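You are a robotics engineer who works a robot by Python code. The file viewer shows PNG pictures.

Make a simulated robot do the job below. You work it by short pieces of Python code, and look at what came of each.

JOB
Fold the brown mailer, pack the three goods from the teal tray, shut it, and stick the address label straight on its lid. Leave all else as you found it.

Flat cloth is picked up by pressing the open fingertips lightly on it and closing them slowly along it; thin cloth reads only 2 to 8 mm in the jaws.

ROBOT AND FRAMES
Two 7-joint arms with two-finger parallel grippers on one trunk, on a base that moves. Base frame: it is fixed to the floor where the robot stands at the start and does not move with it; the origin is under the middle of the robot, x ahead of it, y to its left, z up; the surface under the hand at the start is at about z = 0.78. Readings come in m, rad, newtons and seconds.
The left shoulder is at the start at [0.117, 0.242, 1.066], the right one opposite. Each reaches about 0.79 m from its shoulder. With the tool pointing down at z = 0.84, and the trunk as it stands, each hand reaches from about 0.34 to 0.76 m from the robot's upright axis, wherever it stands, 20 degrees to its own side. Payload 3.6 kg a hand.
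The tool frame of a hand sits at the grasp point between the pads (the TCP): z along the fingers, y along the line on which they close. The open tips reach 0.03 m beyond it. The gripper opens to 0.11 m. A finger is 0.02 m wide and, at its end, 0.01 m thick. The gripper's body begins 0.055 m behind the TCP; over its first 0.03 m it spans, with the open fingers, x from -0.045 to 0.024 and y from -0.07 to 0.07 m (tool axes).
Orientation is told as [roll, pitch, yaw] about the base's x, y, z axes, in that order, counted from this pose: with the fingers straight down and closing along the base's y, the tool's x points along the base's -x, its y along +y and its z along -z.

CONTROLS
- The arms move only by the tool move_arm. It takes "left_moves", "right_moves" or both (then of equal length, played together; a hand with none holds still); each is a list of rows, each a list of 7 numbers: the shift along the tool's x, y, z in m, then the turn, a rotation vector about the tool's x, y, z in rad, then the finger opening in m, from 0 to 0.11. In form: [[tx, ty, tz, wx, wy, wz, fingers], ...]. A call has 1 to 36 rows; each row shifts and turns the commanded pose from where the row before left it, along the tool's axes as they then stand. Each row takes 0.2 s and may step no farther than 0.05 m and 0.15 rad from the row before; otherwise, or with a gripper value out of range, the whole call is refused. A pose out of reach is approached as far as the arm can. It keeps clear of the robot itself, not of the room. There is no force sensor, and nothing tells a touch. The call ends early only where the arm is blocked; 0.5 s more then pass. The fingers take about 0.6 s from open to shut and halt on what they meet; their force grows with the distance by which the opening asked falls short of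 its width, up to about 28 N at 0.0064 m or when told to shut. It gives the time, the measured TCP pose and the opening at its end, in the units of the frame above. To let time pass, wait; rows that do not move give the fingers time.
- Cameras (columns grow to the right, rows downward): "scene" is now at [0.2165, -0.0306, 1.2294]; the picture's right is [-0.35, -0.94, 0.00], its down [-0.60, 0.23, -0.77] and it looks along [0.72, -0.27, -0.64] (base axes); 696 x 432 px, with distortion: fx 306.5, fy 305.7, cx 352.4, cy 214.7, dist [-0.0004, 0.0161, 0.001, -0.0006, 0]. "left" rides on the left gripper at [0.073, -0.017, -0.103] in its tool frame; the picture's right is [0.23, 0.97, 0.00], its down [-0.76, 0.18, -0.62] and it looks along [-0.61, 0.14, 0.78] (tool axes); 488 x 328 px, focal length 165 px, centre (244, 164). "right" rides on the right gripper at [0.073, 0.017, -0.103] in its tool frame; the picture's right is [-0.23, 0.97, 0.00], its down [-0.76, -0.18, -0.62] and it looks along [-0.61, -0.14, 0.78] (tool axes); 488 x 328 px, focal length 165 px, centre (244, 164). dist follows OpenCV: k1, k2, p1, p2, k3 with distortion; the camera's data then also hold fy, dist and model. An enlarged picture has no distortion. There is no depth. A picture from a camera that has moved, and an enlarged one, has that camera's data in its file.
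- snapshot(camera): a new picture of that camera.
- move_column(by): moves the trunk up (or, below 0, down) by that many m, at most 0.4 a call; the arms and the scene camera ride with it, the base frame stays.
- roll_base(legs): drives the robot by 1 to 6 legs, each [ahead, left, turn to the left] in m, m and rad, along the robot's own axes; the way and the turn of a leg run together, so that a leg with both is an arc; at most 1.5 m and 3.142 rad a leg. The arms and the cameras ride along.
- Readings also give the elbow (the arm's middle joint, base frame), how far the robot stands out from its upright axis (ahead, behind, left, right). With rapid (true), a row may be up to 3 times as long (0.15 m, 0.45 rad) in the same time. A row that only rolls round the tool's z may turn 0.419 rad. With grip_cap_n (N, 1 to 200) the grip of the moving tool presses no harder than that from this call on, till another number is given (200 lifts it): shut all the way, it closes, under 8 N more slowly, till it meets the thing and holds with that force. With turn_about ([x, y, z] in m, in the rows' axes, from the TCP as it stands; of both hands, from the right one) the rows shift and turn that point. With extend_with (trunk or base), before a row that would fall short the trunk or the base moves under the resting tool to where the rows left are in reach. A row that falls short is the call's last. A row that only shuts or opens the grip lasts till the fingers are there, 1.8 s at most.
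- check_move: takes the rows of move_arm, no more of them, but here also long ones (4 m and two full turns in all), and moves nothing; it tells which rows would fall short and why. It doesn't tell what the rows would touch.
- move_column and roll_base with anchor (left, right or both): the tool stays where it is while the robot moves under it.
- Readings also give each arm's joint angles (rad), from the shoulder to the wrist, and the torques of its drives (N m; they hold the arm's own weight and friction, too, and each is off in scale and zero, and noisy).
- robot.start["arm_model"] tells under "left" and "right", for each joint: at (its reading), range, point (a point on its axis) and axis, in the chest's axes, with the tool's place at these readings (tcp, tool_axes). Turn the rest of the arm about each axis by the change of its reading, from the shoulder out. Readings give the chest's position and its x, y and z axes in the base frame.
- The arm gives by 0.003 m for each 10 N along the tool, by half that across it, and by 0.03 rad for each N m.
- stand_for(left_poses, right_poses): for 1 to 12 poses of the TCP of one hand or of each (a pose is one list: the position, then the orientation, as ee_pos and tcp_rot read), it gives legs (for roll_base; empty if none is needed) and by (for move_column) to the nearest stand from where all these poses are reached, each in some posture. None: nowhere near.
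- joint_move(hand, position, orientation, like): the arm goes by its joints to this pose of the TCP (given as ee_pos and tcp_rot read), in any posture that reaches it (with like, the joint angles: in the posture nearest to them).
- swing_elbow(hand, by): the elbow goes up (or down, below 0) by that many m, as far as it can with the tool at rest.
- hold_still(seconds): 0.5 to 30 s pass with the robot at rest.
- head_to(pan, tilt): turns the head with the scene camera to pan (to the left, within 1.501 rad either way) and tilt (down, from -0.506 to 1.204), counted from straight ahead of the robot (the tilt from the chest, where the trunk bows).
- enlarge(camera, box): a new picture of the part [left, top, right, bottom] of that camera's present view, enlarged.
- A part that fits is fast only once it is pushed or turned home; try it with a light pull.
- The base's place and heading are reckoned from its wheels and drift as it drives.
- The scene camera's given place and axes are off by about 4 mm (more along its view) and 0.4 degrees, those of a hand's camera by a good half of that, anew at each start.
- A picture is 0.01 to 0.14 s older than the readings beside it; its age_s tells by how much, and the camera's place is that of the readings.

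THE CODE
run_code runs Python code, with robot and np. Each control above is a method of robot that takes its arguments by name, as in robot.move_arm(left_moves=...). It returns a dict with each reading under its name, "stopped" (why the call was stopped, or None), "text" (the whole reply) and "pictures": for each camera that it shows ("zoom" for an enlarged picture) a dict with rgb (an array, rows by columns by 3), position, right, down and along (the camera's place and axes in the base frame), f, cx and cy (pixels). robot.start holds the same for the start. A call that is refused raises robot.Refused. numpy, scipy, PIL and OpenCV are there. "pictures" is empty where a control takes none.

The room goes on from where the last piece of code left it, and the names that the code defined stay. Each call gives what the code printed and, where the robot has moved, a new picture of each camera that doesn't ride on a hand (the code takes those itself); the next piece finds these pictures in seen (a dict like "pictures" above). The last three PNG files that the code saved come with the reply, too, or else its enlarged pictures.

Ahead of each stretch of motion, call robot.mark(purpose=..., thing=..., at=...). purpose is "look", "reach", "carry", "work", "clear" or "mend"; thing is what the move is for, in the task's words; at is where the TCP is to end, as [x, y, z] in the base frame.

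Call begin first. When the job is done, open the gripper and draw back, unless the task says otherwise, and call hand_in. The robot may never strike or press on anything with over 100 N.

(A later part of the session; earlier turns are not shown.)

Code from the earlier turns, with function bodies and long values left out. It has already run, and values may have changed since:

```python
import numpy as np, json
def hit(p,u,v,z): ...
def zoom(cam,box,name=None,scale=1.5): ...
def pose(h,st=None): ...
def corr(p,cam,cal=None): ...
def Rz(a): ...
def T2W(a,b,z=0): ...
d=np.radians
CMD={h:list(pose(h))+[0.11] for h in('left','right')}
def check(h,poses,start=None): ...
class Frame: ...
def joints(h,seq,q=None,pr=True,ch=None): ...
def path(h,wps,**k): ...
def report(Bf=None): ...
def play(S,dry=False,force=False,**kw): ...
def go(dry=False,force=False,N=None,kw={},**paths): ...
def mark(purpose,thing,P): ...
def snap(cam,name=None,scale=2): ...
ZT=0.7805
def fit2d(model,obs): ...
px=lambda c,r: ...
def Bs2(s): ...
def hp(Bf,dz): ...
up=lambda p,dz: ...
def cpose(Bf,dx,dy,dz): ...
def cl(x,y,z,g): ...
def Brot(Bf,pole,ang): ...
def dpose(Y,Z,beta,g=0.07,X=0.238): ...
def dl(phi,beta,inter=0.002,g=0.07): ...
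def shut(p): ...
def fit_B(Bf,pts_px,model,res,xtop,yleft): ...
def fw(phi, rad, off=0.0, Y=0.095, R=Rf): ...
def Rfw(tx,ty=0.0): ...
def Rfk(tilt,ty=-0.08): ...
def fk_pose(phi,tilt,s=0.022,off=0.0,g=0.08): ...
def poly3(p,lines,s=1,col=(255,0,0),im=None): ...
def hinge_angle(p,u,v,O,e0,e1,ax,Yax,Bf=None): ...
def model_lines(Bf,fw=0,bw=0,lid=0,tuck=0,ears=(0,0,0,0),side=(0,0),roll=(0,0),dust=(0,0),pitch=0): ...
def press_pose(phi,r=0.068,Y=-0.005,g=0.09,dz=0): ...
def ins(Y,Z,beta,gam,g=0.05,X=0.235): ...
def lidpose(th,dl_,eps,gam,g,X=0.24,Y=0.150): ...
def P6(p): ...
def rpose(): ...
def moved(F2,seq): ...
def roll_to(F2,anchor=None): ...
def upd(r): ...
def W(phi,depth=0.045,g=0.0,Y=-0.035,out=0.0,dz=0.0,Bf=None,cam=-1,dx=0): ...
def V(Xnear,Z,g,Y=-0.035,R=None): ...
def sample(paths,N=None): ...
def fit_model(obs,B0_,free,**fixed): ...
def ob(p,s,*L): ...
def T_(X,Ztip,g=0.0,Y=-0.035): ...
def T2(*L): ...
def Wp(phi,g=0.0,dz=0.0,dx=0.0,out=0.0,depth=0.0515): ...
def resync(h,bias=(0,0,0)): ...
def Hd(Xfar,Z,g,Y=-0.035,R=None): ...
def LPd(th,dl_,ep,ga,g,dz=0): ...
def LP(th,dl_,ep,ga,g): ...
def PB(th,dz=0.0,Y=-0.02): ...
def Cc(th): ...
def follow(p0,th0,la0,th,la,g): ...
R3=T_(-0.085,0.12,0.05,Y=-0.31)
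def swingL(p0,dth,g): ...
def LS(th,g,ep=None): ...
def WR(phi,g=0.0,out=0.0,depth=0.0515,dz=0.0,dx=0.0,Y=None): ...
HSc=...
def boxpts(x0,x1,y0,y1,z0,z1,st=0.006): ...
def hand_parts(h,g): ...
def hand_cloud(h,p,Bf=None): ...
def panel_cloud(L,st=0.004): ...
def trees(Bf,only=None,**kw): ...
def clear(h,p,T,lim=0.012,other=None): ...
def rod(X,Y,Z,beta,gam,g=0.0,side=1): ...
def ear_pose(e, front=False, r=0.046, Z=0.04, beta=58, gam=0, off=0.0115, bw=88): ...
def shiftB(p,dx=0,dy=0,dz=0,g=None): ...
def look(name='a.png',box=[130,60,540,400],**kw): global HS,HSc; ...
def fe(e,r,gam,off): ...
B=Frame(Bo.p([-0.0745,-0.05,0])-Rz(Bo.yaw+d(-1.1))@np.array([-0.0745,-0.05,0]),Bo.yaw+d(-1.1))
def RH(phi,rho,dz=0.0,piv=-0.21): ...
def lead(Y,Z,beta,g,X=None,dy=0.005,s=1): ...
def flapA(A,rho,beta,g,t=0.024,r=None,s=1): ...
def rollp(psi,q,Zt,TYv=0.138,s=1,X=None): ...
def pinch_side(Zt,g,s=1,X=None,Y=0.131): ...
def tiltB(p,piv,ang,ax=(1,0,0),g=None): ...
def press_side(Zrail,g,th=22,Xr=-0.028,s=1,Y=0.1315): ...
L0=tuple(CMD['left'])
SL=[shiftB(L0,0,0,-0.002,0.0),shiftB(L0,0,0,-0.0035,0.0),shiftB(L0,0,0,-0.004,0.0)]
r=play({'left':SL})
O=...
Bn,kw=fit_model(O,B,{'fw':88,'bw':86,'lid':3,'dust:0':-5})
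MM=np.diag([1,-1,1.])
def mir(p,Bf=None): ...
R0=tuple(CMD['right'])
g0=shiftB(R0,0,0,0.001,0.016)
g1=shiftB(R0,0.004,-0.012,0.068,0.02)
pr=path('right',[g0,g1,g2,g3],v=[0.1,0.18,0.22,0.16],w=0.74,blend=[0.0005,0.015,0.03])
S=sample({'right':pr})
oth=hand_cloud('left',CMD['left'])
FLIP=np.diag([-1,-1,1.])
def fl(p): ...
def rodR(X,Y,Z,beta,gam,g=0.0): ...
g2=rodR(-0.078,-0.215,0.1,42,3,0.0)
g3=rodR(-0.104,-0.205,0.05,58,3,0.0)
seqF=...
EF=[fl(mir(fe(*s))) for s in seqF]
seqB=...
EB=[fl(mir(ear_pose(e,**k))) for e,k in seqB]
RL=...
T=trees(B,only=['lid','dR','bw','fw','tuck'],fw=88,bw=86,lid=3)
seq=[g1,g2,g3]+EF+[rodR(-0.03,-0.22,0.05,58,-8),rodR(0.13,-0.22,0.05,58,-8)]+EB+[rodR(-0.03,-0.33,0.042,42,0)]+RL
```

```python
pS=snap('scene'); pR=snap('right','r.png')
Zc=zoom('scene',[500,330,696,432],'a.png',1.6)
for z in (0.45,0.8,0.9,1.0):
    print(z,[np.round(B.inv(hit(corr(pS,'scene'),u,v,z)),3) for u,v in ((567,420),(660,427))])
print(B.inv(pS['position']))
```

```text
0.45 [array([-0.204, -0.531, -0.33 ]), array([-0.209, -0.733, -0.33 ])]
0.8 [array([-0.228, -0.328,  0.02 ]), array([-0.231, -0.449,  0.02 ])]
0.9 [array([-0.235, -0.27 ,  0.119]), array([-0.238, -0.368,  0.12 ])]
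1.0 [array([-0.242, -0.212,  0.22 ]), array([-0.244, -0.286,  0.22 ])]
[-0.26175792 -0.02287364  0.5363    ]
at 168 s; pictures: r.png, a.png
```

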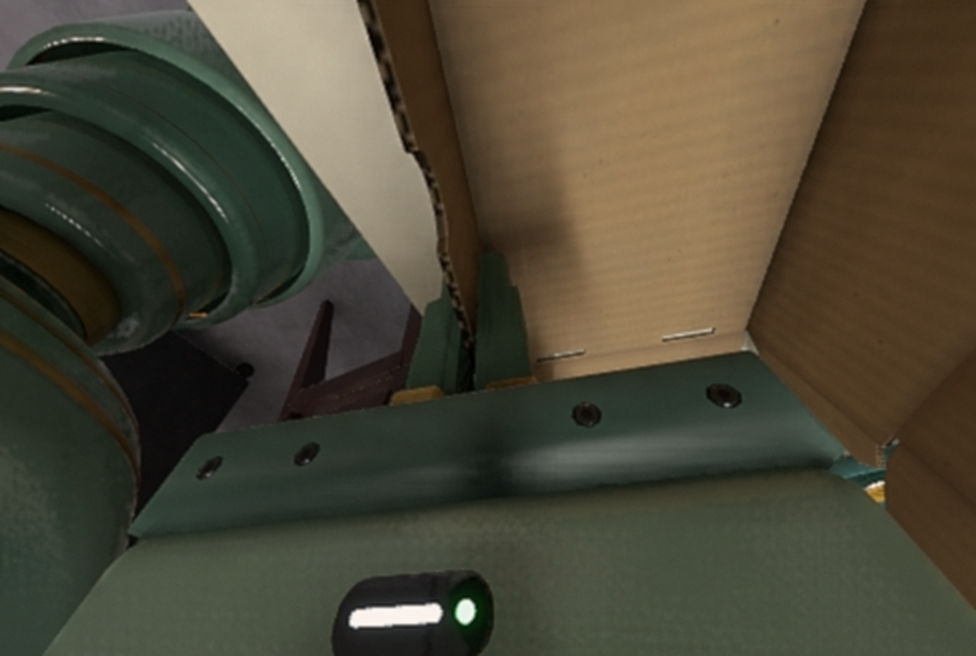

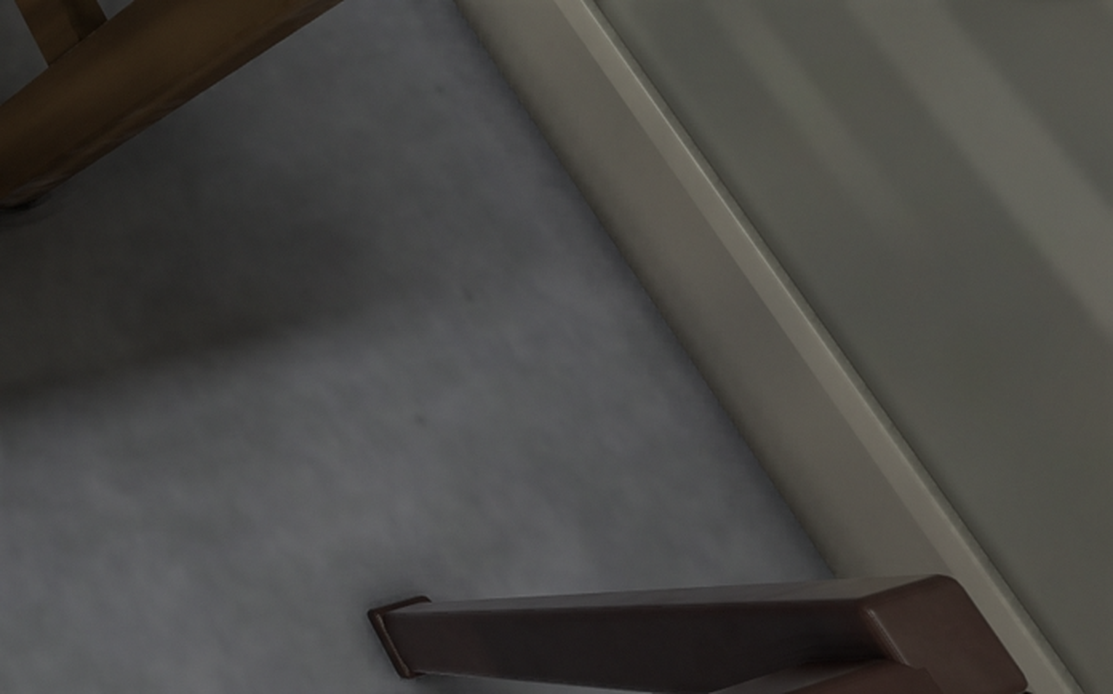

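```python
print('foot now',np.round(B.inv(hit(pR,164,151,0.0)),3))
# camera of the right hand at t=133
P133,R133,_=R3; P133=P133+np.array([0,0,-0.012])
Pn,Rn=pose('right'); Q=R133@Rn.T
p133=dict(pR); p133['position']=P133+Q@(np.array(pR['position'])-Pn)
for k in ('right','down','along'): p133[k]=Q@np.array(pR[k])
for n,uv in (('foot A',(210,74)),('foot B',(155,104)),('foot C',(246,135))): print(n,np.round(B.inv(hit(p133,*uv,0.0)),3))
for uv in ((205,120),(110,158),(0,208),(0,222)):
    print(uv,[np.round(B.inv(hit(p133,*uv,z)),2).tolist() for z in (0.45,0.6,0.75,0.85,0.92)])
```

```text
foot now [-0.693 -0.461 -0.78 ]
foot A [-0.296 -0.372 -0.78 ]
foot B [-0.681 -0.458 -0.78 ]
foot C [-0.178 -0.782 -0.78 ]
(205, 120) [[-0.26, -0.45, -0.33], [-0.21, -0.39, -0.18], [-0.16, -0.34, -0.03], [-0.13, -0.3, 0.07], [-0.11, -0.27, 0.14]]
(110, 158) [[-0.73, -0.53, -0.33], [-0.55, -0.45, -0.18], [-0.38, -0.37, -0.03], [-0.27, -0.32, 0.07], [-0.19, -0.29, 0.14]]
(0, 208) [[-1.58, -0.71, -0.33], [-1.18, -0.58, -0.18], [-0.79, -0.46, -0.03], [-0.52, -0.38, 0.07], [-0.33, -0.32, 0.14]]
(0, 222) [[-1.74, -0.82, -0.33], [-1.3, -0.66, -0.18], [-0.86, -0.51, -0.03], [-0.57, -0.41, 0.07], [-0.36, -0.34, 0.14]]
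at 168 s; pictures: none, as the robot has not moved
```

```python
mark('look','chair beside the right elbow',pose('right')[0])
r=upd(robot.head_to(pan=-1.4,tilt=1.1))
pC=snap('scene','a.png')
print(np.round(B.inv(pC['position']),3))
```

```text
[-0.325 -0.086  0.523]
at 170 s; pictures: scene, a.png
```

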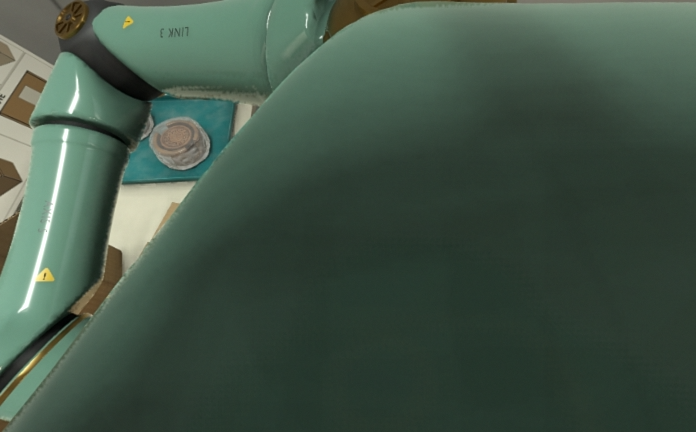

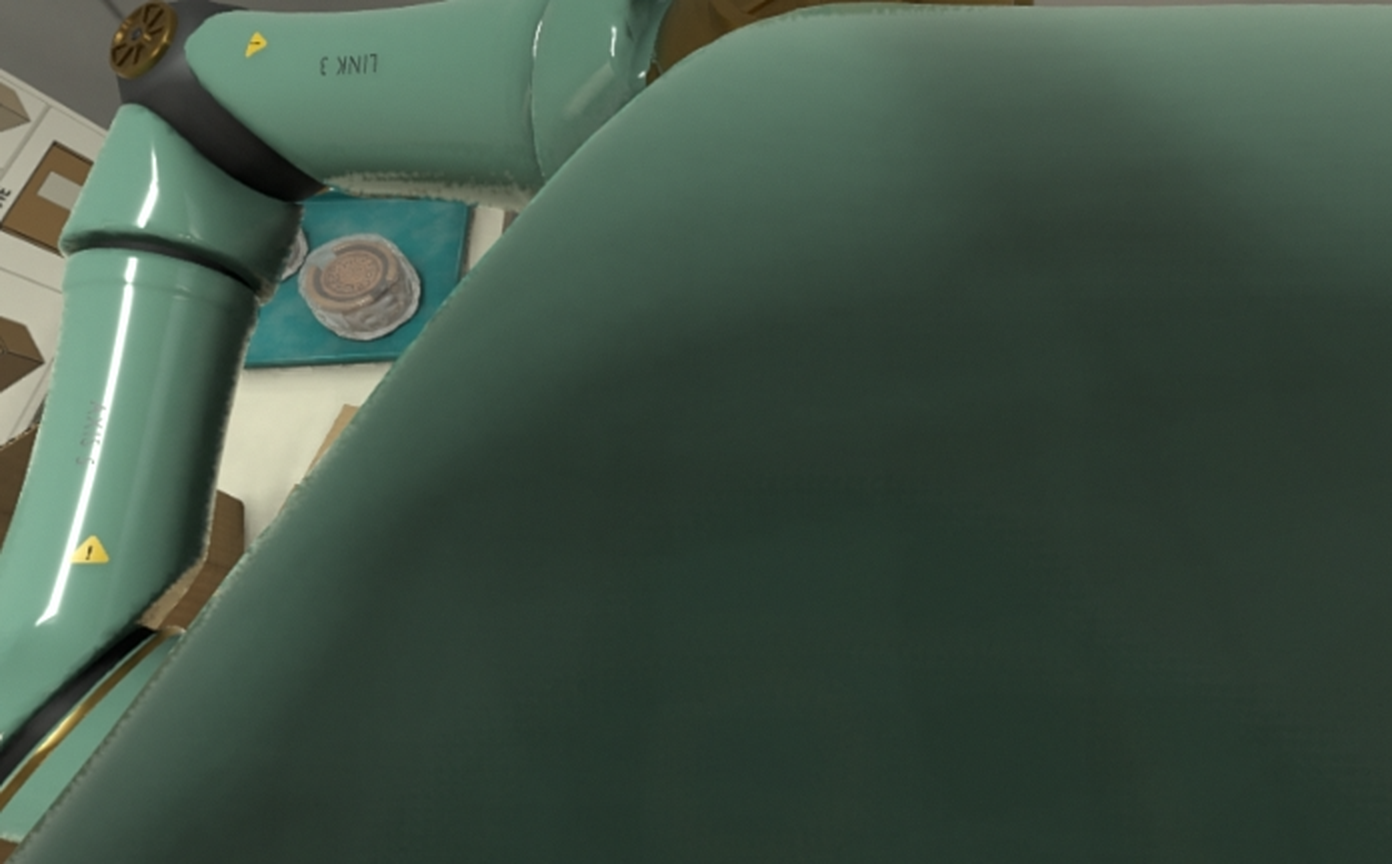

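```python
ZC1=corr(zoom('scene',[120,95,240,190],'b.png',1.6),'scene')
r=upd(robot.head_to(pan=0.0,tilt=0.92))
Bo=B; B=Bn
look(fw=86,bw=85,lid=3.7,ears=(90,0,90,-36),side=(90,0),roll=(180,0))
```

```text
at 172 s; pictures: scene, b.png, a.png
```

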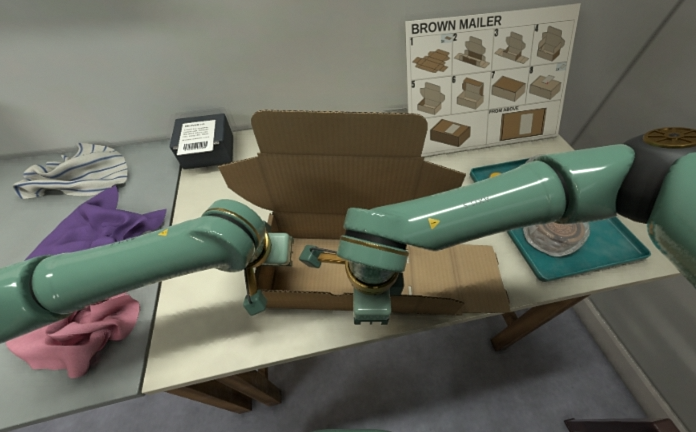

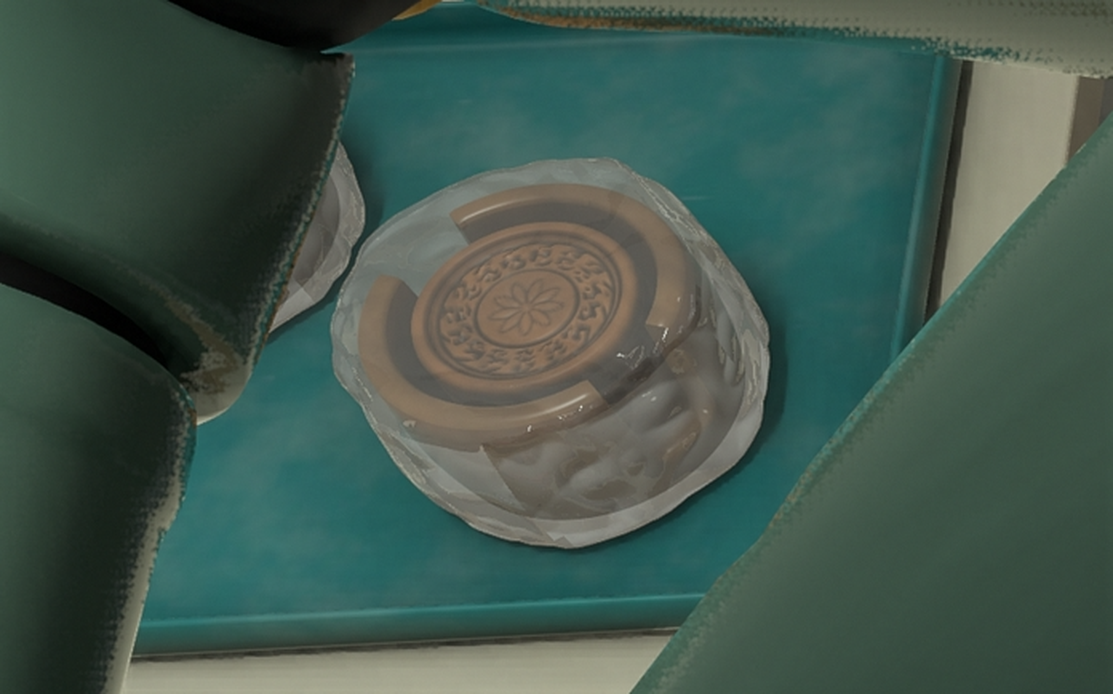

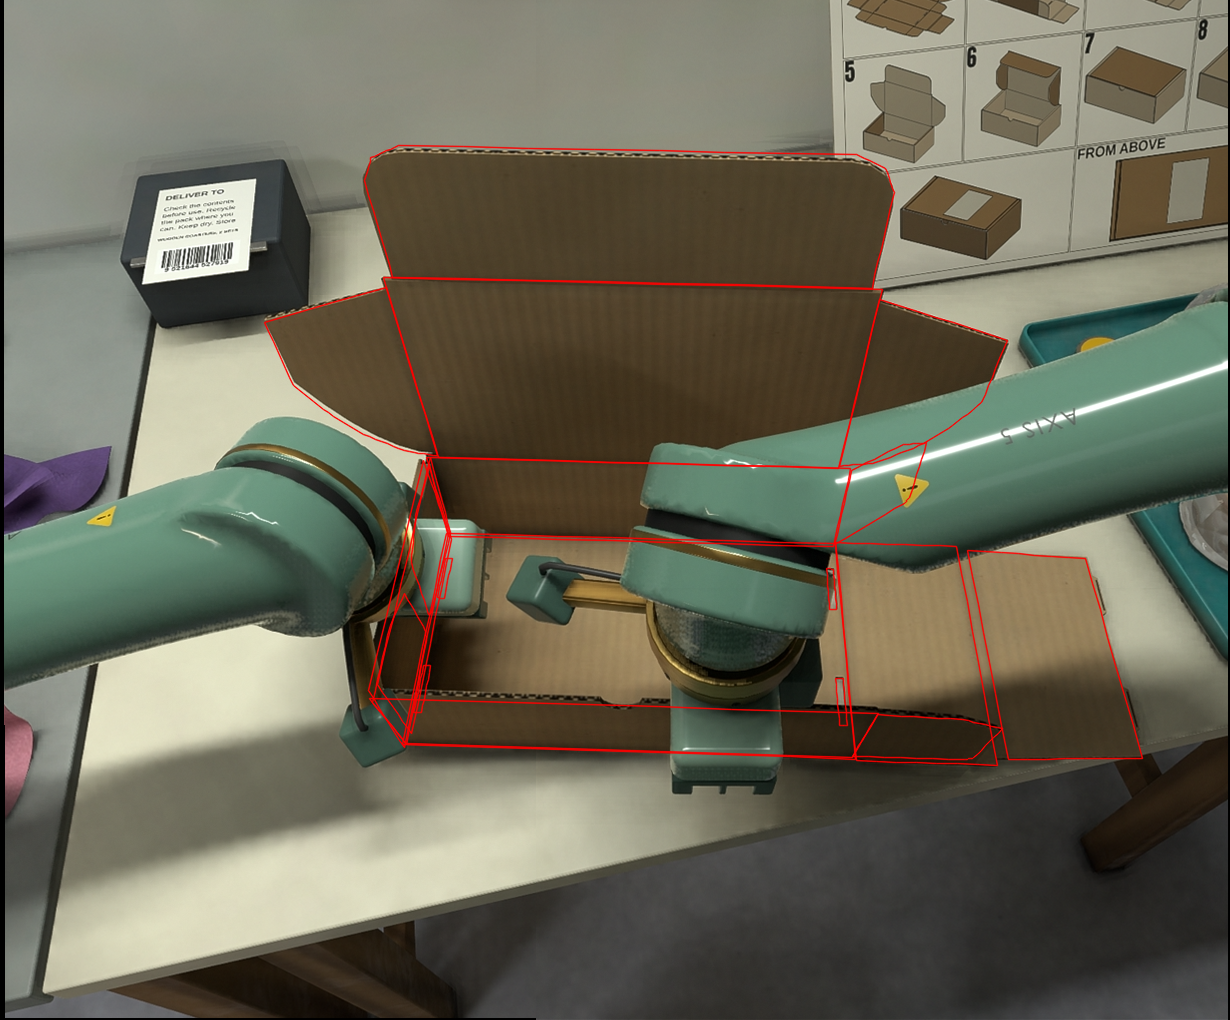

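```python
R0=tuple(CMD['right'])
g0=shiftB(R0,0,0,0.0005,0.016); g1=shiftB(R0,0.0,-0.012,0.07,0.02)
g2=rodR(-0.08,-0.21,0.102,42,3,0.0); g3=rodR(-0.104,-0.195,0.046,58,3,0.0)
pr=path('right',[g1,g2,g3],v=[0.18,0.22,0.16],w=0.74,blend=[0.015,0.03])
S=sample({'right':pr}); S['right']=[g0]+[(p[0],p[1],max(p[2],0.016) if i<3 else p[2]) for i,p in enumerate(S['right'])]
T=trees(B,fw=86,bw=85,lid=3.7,ears=(90,0,90,-36),side=(90,0),roll=(180,0)); oth=hand_cloud('left',CMD['left'])
for p in S['right']: print(np.round(B.inv(p[0]+p[1][:,2]*0.03),3),round(p[2],3),clear('right',p,T,other=oth))
mark('reach','brown mailer: front right ear',g3[0])
r=play(S)
report(B); look(fw=86,bw=85,lid=3.7,ears=(90,0,90,-36),side=(90,0),roll=(180,0)); pR=snap('right','r.png')
```

```text
[-0.075 -0.048  0.029] 0.016 zmin body 113 | f+-fw 8, f--fw 6
[-0.075 -0.05   0.043] 0.016 zmin body 126 | f+-fw 9, f--fw 5
[-0.075 -0.056  0.077] 0.016 zmin body 160 | f+-fw 11, f--fw 4
[-0.076 -0.068  0.098] 0.019 zmin body 181 | 
[-0.078 -0.08   0.098] 0.017 zmin body 175 | 
[-0.079 -0.092  0.098] 0.016 zmin body 169 | 
[-0.08  -0.104  0.098] 0.014 zmin body 162 | 
[-0.081 -0.116  0.098] 0.012 zmin body 156 | 
[-0.082 -0.128  0.099] 0.011 zmin body 149 | 
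[-0.082 -0.14   0.099] 0.009 zmin body 143 | 
[-0.083 -0.153  0.099] 0.008 zmin body 137 | 
[-0.082 -0.165  0.1  ] 0.006 zmin body 132 | 
[-0.082 -0.177  0.101] 0.004 zmin body 127 | 
[-0.082 -0.189  0.101] 0.003 zmin body 122 | 
[-0.083 -0.2    0.097] 0.001 zmin body 113 | 
[-0.089 -0.204  0.081] 0.0 zmin body 87 | 
[-0.1   -0.198  0.056] 0.0 zmin body 47 | f--eFR 12
[-0.104 -0.195  0.046] 0.0 zmin body 32 | 
18 rows, t= 176.7
left tcp [ 45.8 124.6  40.6] err mm [-0.2 -1.1  5.1] mrad [-3.  2. -8.] g 0.0091 q [ 0.92  0.7  -1.25  2.1   1.16 -1.86  1.84] elb [-0.07  0.43  0.21]
right tcp [-150.8 -192.7   58.5] err mm [ 0.8 -0.9 -3.4] mrad [-1.  1. -1.] g 0.0001 q [ 0.64  1.36 -1.24  2.14 -1.07  0.58 -0.16] elb [-0.4  -0.48  0.31]
left tcp [ 10.1 134.2  40.6] err mm [ 0.1 -1.2  5.1] mrad [-4.  1. -8.] g 0.0091 q [ 0.92  0.7  -1.25  2.1   1.16 -1.86  1.84] elb [-0.18  0.4   0.21]
right tcp [-104.3 -221.1   58.5] err mm [ 1.  -0.7 -3.4] mrad [-1.  1. -1.] g 0.0001 q [ 0.64  1.36 -1.24  2.14 -1.07  0.58 -0.16] elb [-0.28 -0.56  0.31]
at 177 s; pictures: scene, a.png, r.png
```

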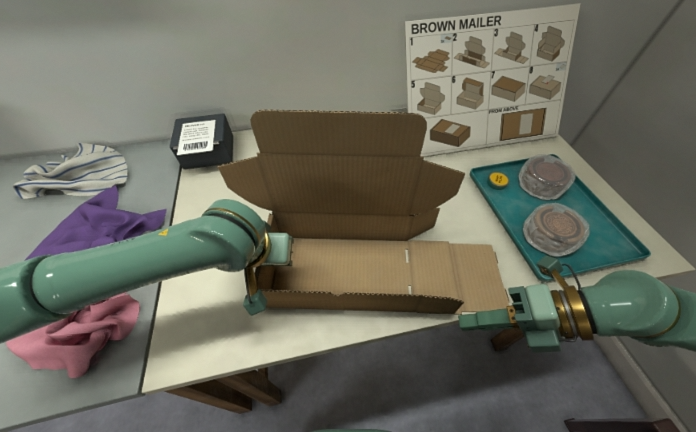

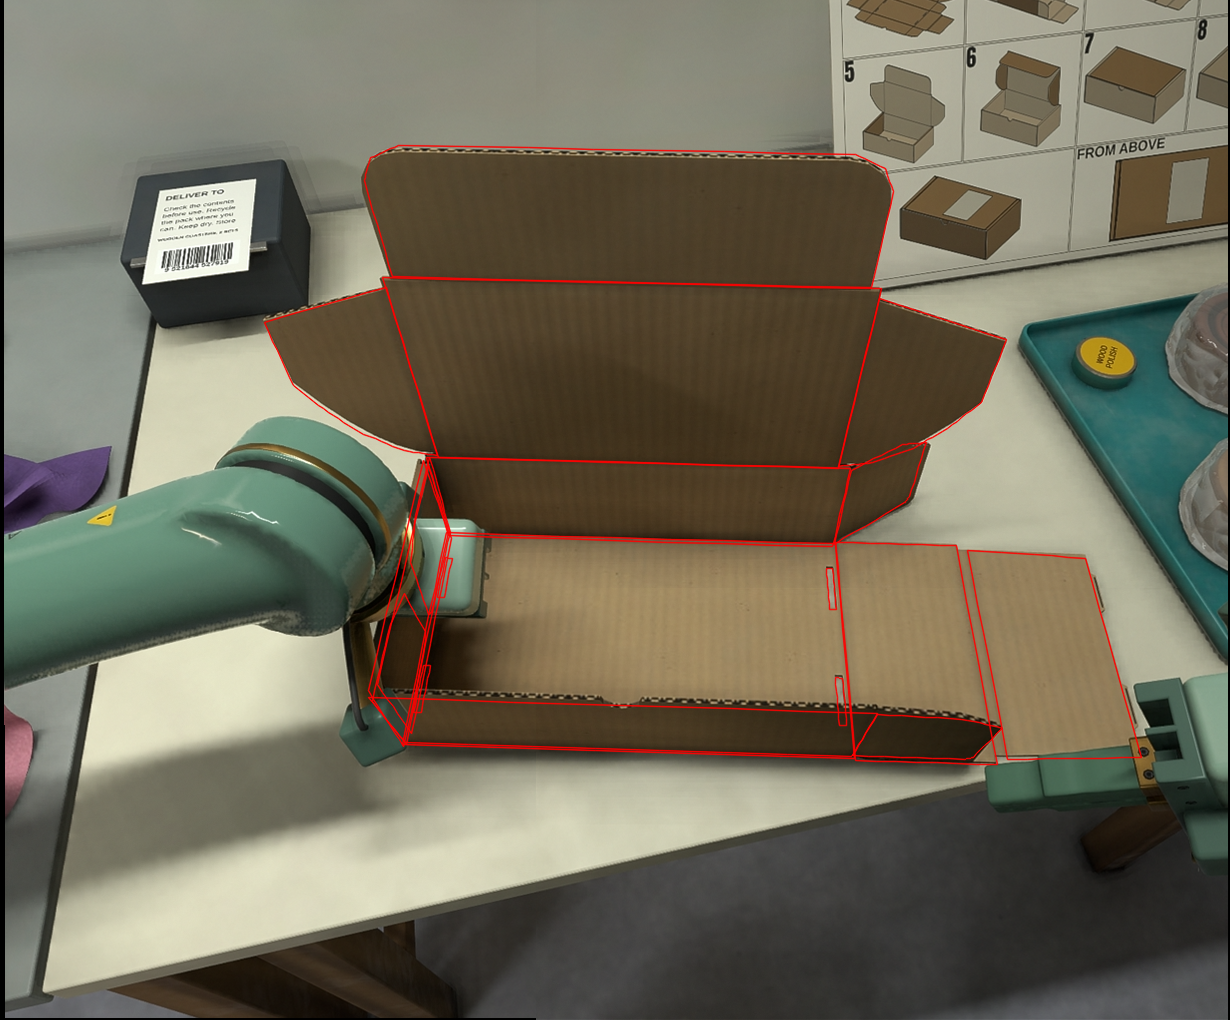

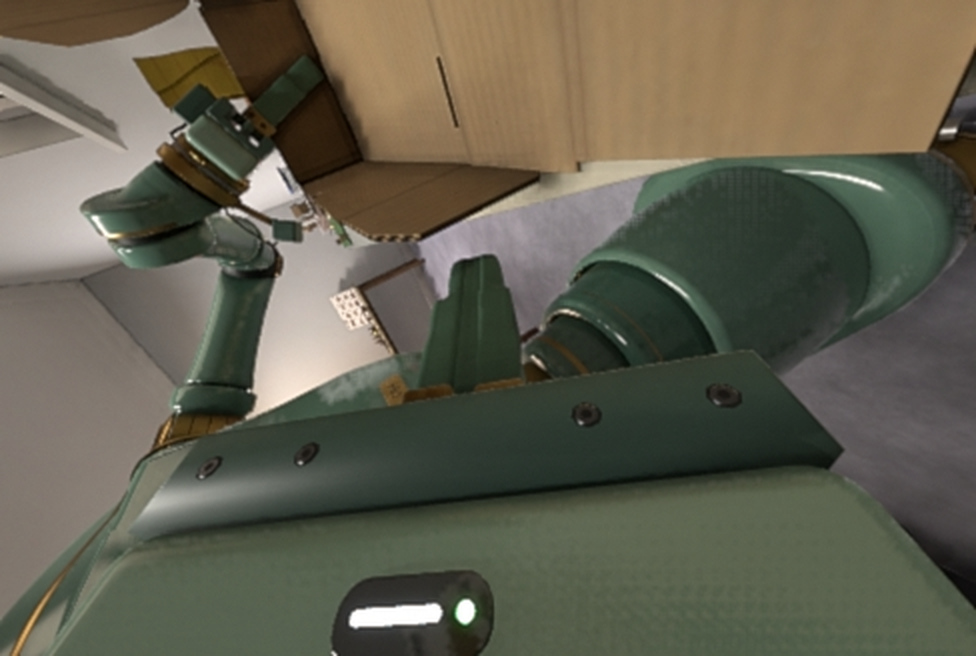

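```python
ZG1=corr(zoom('scene',[505,185,615,265],'b.png',1.6),'scene'); ZG2=corr(zoom('scene',[470,140,590,215],'c.png',1.6),'scene')
def feR(e,r,gam,off,Z=0.043):
    hx=-0.0745-0.04/np.tan(d(88))
    X=hx+r*np.sin(d(e))-off*np.cos(d(e)); Y=0.1325+r*np.cos(d(e))+off*np.sin(d(e))
    return rodR(X,-Y,Z,58,gam)
EF=[feR(*s) for s in [(0,0.06,3,0.014),(15,0.059,2,0.0115),(42,0.058,0,0.011),(66,0.055,-2,0.009)]]
mark('work','brown mailer: front right ear',feR(160,0.05,-8,0.011)[0])
r=go(right=path('right',EF,v=0.08,blend=0.008))
report(B); look(fw=88,bw=85,lid=3.7,ears=(90,66,90,-36),side=(90,0),roll=(180,0))
```

```text
7 rows, t= 178.4
left tcp [ 46.  125.1  40.5] err mm [ 0.  -0.7  5. ] mrad [-2.  2. -2.] g 0.009 q [ 0.92  0.7  -1.25  2.1   1.17 -1.87  1.85] elb [-0.07  0.42  0.21]
right tcp [ -69.7 -179.3   56.6] err mm [-0.4  0.  -2.3] mrad [-6.  4.  0.] g 0.0001 q [ 0.84  1.11 -1.24  1.9  -1.23  0.84 -0.08] elb [-0.34 -0.47  0.27]
left tcp [ 10.2 134.7  40.5] err mm [ 0.2 -0.7  5. ] mrad [-3.  1. -2.] g 0.009 q [ 0.92  0.7  -1.25  2.1   1.17 -1.87  1.85] elb [-0.18  0.4   0.21]
right tcp [ -28.8 -188.6   56.6] err mm [-0.4 -0.1 -2.3] mrad [-6.  3.  0.] g 0.0001 q [ 0.84  1.11 -1.24  1.9  -1.23  0.84 -0.08] elb [-0.22 -0.53  0.27]
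at 178 s; pictures: scene, b.png, c.png, a.png
```

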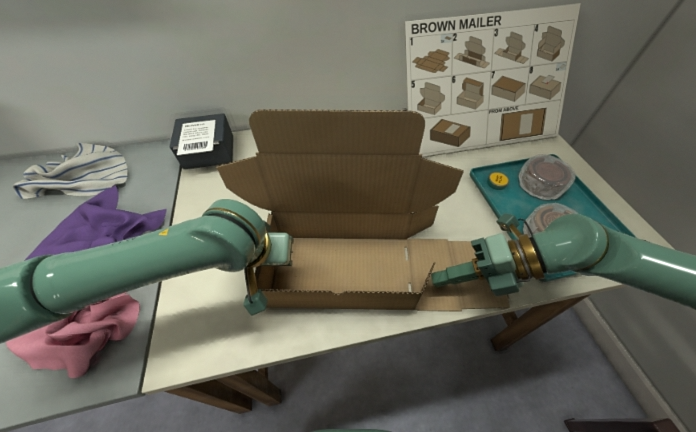

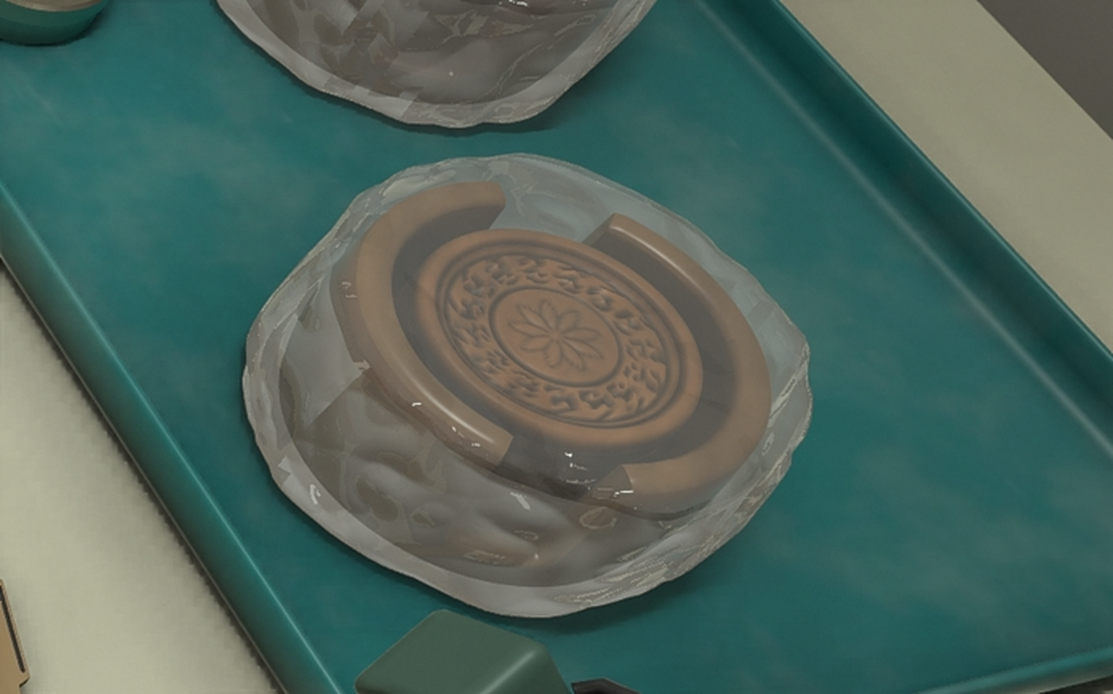

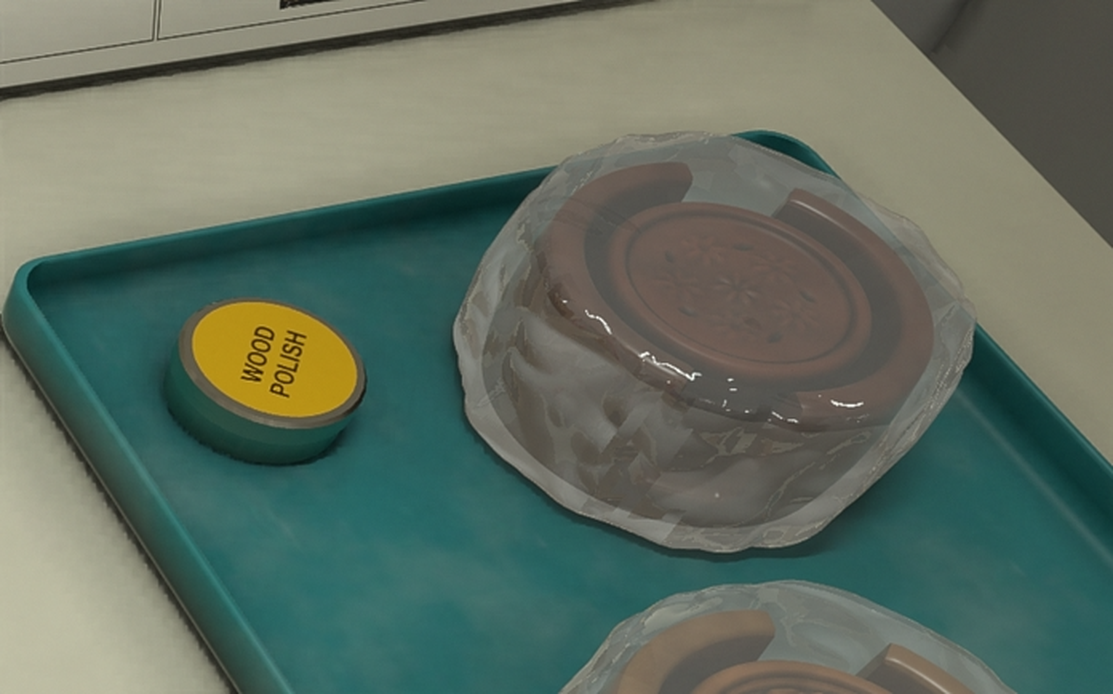

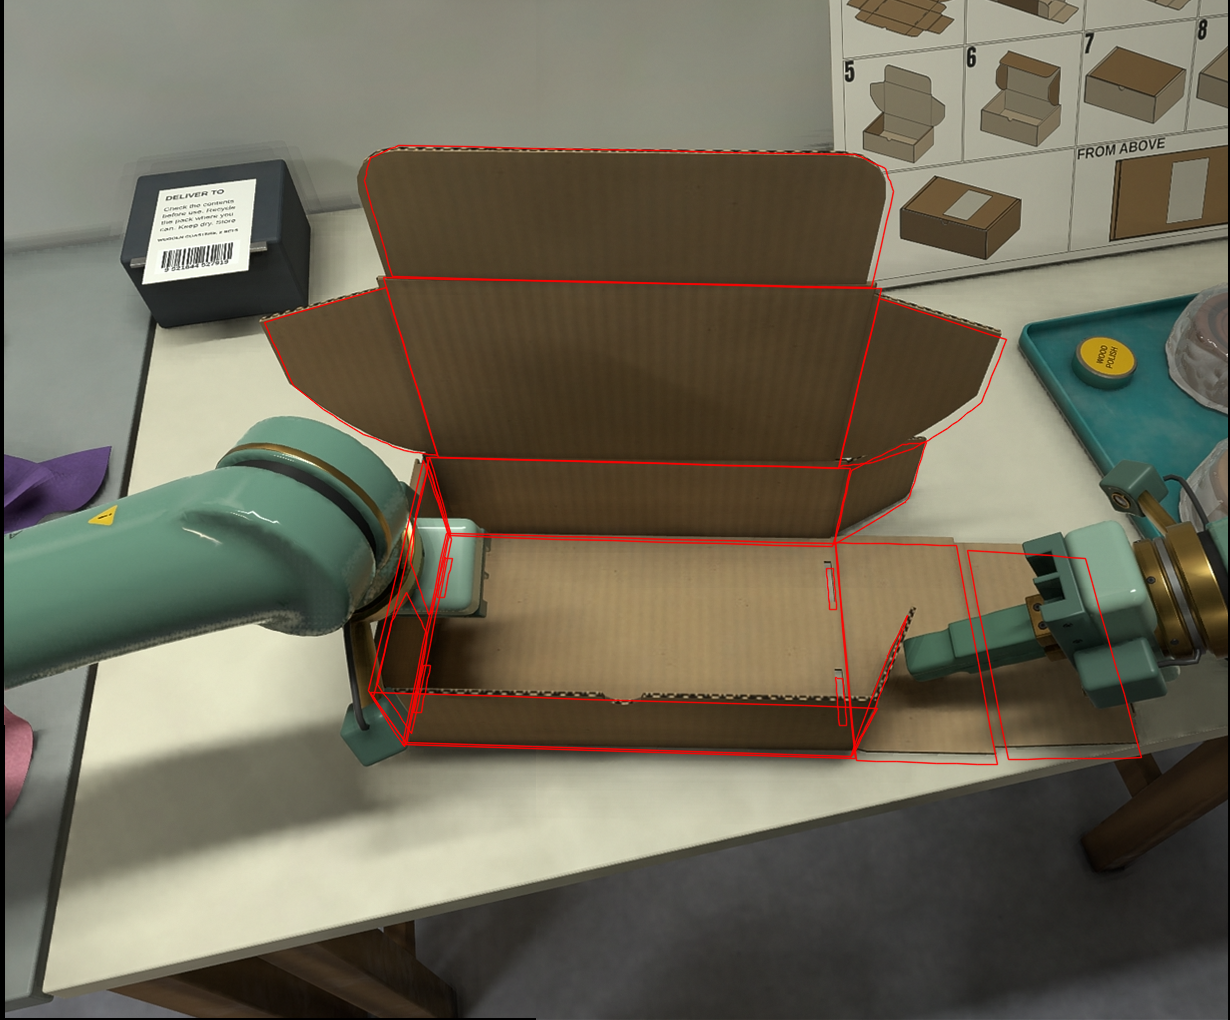

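```python
def yawB(Bf,piv,a):
    return Frame(Bf.p([piv[0],piv[1],0])-Rz(Bf.yaw+d(a))@np.array([piv[0],piv[1],0]),Bf.yaw+d(a))
B=yawB(B,(0.0,0.131),0.95)
EF2=[feR(*s) for s in [(82,0.054,-3,0.008),(102,0.052,-5,0.007),(130,0.05,-7,0.009),(160,0.05,-9,0.011)]]
T=trees(B,fw=88,bw=85,lid=3.7,ears=(90,160,90,-36),side=(90,0),roll=(180,0)); print(clear('right',EF2[-1],T))
r=go(right=path('right',EF2,v=0.09,w=0.7,blend=0.008))
report(B); look(fw=88,bw=85,lid=3.7,ears=(90,160,90,-36),side=(90,0),roll=(180,0))
```

```text
zmin body 29 | f+-eFR 4, f--eFR 2
6 rows, t= 180.0
left tcp [ 46.2 125.2  40.3] err mm [ 0.2 -0.6  4.8] mrad [-0.  3. -1.] g 0.009 q [ 0.92  0.7  -1.25  2.1   1.17 -1.87  1.85] elb [-0.07  0.43  0.21]
right tcp [ -63.3 -105.4   56.1] err mm [-0.  -0.2 -2.8] mrad [-1.  2. -2.] g 0.0001 q [ 0.95  0.93 -1.36  1.89 -1.37  0.84  0.05] elb [-0.29 -0.44  0.24]
left tcp [ 10.4 134.7  40.3] err mm [ 0.3 -0.5  4.8] mrad [-1.  3. -1.] g 0.009 q [ 0.92  0.7  -1.25  2.1   1.17 -1.87  1.85] elb [-0.17  0.4   0.21]
right tcp [ -44.4 -114.6   56.1] err mm [ 0.  -0.2 -2.8] mrad [-2.  2. -2.] g 0.0001 q [ 0.95  0.93 -1.36  1.89 -1.37  0.84  0.05] elb [-0.19 -0.49  0.24]
at 180 s; pictures: scene, a.png
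```

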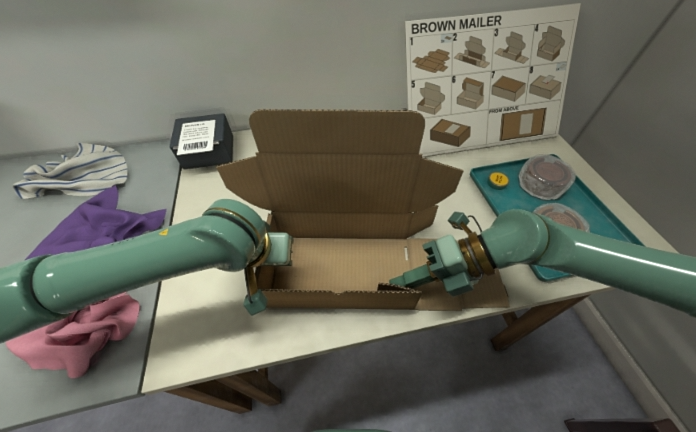

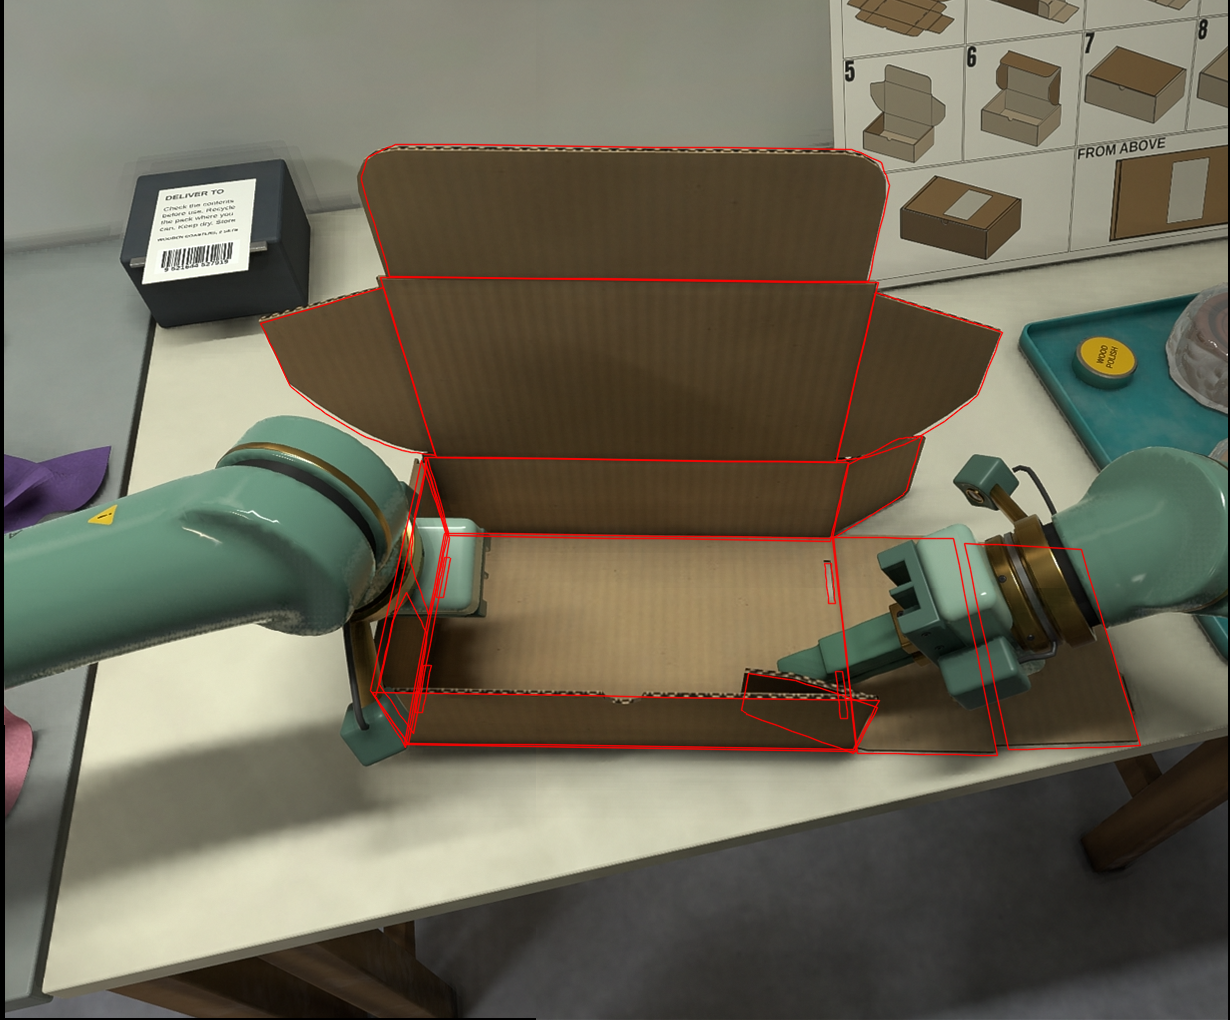

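```python
def beR(e,r,gam,off,Z=0.043):
    hx=0.0745+0.04/np.tan(d(86))
    X=hx-r*np.sin(d(e))+off*np.cos(d(e)); Y=0.1325+r*np.cos(d(e))+off*np.sin(d(e))
    return rodR(X,-Y,Z,58,gam)
h0=rodR(-0.02,-0.145,0.047,58,-6); h1=rodR(0.05,-0.218,0.048,58,-2); h2=rodR(0.135,-0.215,0.046,58,-4)
EB=[beR(*s) for s in [(-38,0.062,-5,0.022),(-20,0.058,-3,0.014),(10,0.057,0,0.0115),(45,0.055,3,0.01),(70,0.053,6,0.008)]]
pr=path('right',[h0,h1,h2]+EB,v=[0.15,0.2,0.2,0.13]+[0.09]*4,w=0.7,blend=[0.02,0.025,0.012]+[0.008]*4)
S=sample({'right':pr}); T=trees(B,fw=88,bw=85,lid=3.7,ears=(90,84,90,-36),side=(90,0),roll=(180,0))
for p in S['right'][:12]: print(np.round(B.inv(p[0]+p[1][:,2]*0.03),3),clear('right',p,T))
mark('work','brown mailer: back right ear',beR(160,0.048,22,0.008)[0])
r=play(S)
report(B); look(fw=88,bw=85,lid=3.7,ears=(90,84,90,68),side=(90,0),roll=(180,0))
```

```text
[-0.044 -0.099  0.044] zmin body 29 | f+-eFR 1, f--eFR 1
[-0.031 -0.124  0.045] zmin body 31 | f+-eFR 1, f--eFR 1
[-0.014 -0.151  0.047] zmin body 33 | f+-eFR 12, f--eFR 6
[ 0.012 -0.178  0.047] zmin body 33 | 
[ 0.039 -0.206  0.048] zmin body 33 | 
[ 0.075 -0.217  0.047] zmin body 33 | 
[ 0.112 -0.216  0.047] zmin body 32 | 
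[ 0.134 -0.202  0.045] zmin body 31 | f--eBR 9
[ 0.133 -0.177  0.044] zmin body 29 | f+-eBR 6, f--eBR 5
[ 0.121 -0.176  0.043] zmin body 29 | f+-eBR 1, f--eBR 1
[ 0.106 -0.183  0.043] zmin body 29 | f+-eBR 1, f--eBR 1
[ 0.09  -0.188  0.043] zmin body 29 | f--eBR 11
17 rows, t= 183.9
left tcp [ 45.2 124.6  40.2] err mm [-0.7 -1.1  4.7] mrad [-1.  4. -7.] g 0.009 q [ 0.92  0.7  -1.25  2.1   1.17 -1.87  1.84] elb [-0.07  0.42  0.21]
right tcp [  -9.  -187.1   57.1] err mm [-0.5  1.6 -1.8] mrad [-2.  4.  0.] g 0.0001 q [ 0.92  1.01 -1.25  1.75 -1.22  0.81  0.01] elb [-0.31 -0.45  0.26]
left tcp [  9.6 134.   40.2] err mm [-0.4 -1.3  4.7] mrad [-2.  4. -7.] g 0.009 q [ 0.92  0.7  -1.25  2.1   1.17 -1.87  1.84] elb [-0.17  0.4   0.21]
right tcp [  26.7 -182.    57.1] err mm [-0.8  1.4 -1.8] mrad [-3.  3.  0.] g 0.0001 q [ 0.92  1.01 -1.25  1.75 -1.22  0.81  0.01] elb [-0.2  -0.51  0.26]
at 184 s; pictures: scene, a.png
```

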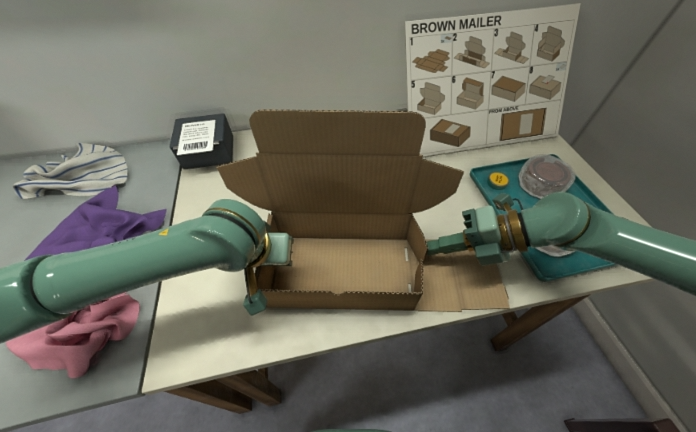

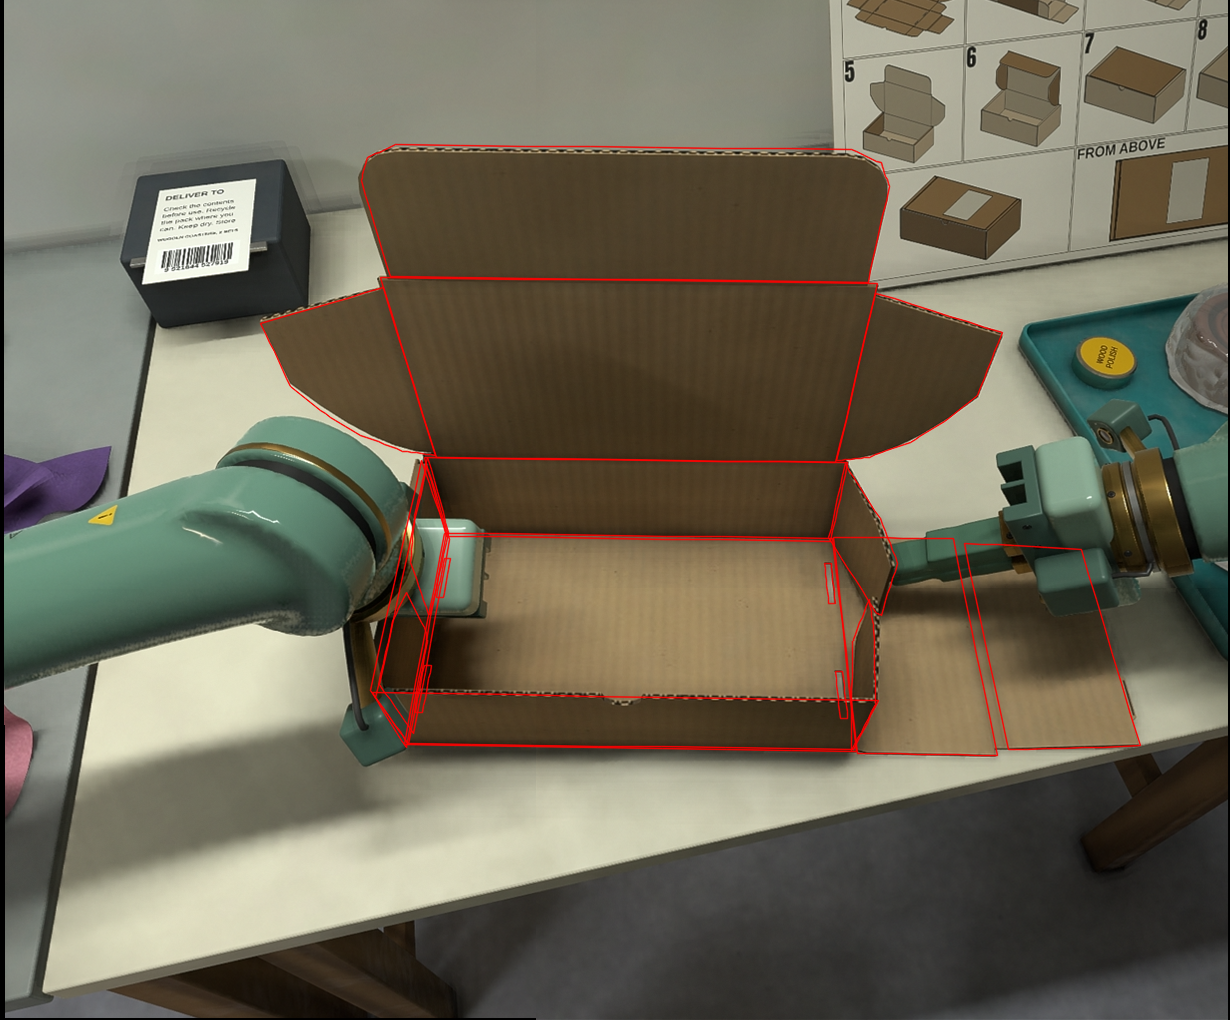

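```python
EB2=[beR(*s) for s in [(84,0.052,9,0.0075),(104,0.05,12,0.007),(132,0.049,17,0.008),(162,0.048,21,0.0105)]]
T=trees(B,fw=88,bw=85,lid=3.7,ears=(90,84,90,162),side=(90,0),roll=(180,0))
for p in EB2: print(clear('right',p,T))
r=go(right=path('right',EB2,v=0.09,w=0.7,blend=0.008))
report(B); look(fw=88,bw=85,lid=3.7,ears=(90,84,90,162),side=(90,0),roll=(180,0))
```

```text
zmin body 29 | 
zmin body 29 | 
zmin body 29 | 
zmin body 29 | f+-eBR 5, f--eBR 3
6 rows, t= 186.2
left tcp [ 45.4 125.1  40.1] err mm [-0.6 -0.7  4.6] mrad [-0.  2.  7.] g 0.009 q [ 0.92  0.69 -1.25  2.1   1.17 -1.87  1.86] elb [-0.07  0.43  0.21]
right tcp [  22.4 -124.4   57.1] err mm [-0.   0.  -1.8] mrad [-1.  2. -1.] g 0.0001 q [ 1.01  0.9  -1.42  1.88 -1.78  0.39  0.96] elb [-0.27 -0.44  0.25]
left tcp [  9.6 134.4  40.1] err mm [-0.4 -0.8  4.6] mrad [-1.  2.  7.] g 0.009 q [ 0.92  0.69 -1.25  2.1   1.17 -1.87  1.86] elb [-0.17  0.4   0.21]
right tcp [  43.3 -113.8   57.1] err mm [-0.   0.  -1.8] mrad [-1.  1. -1.] g 0.0001 q [ 1.01  0.9  -1.42  1.88 -1.78  0.39  0.96] elb [-0.18 -0.49  0.25]
at 186 s; pictures: scene, a.png
```

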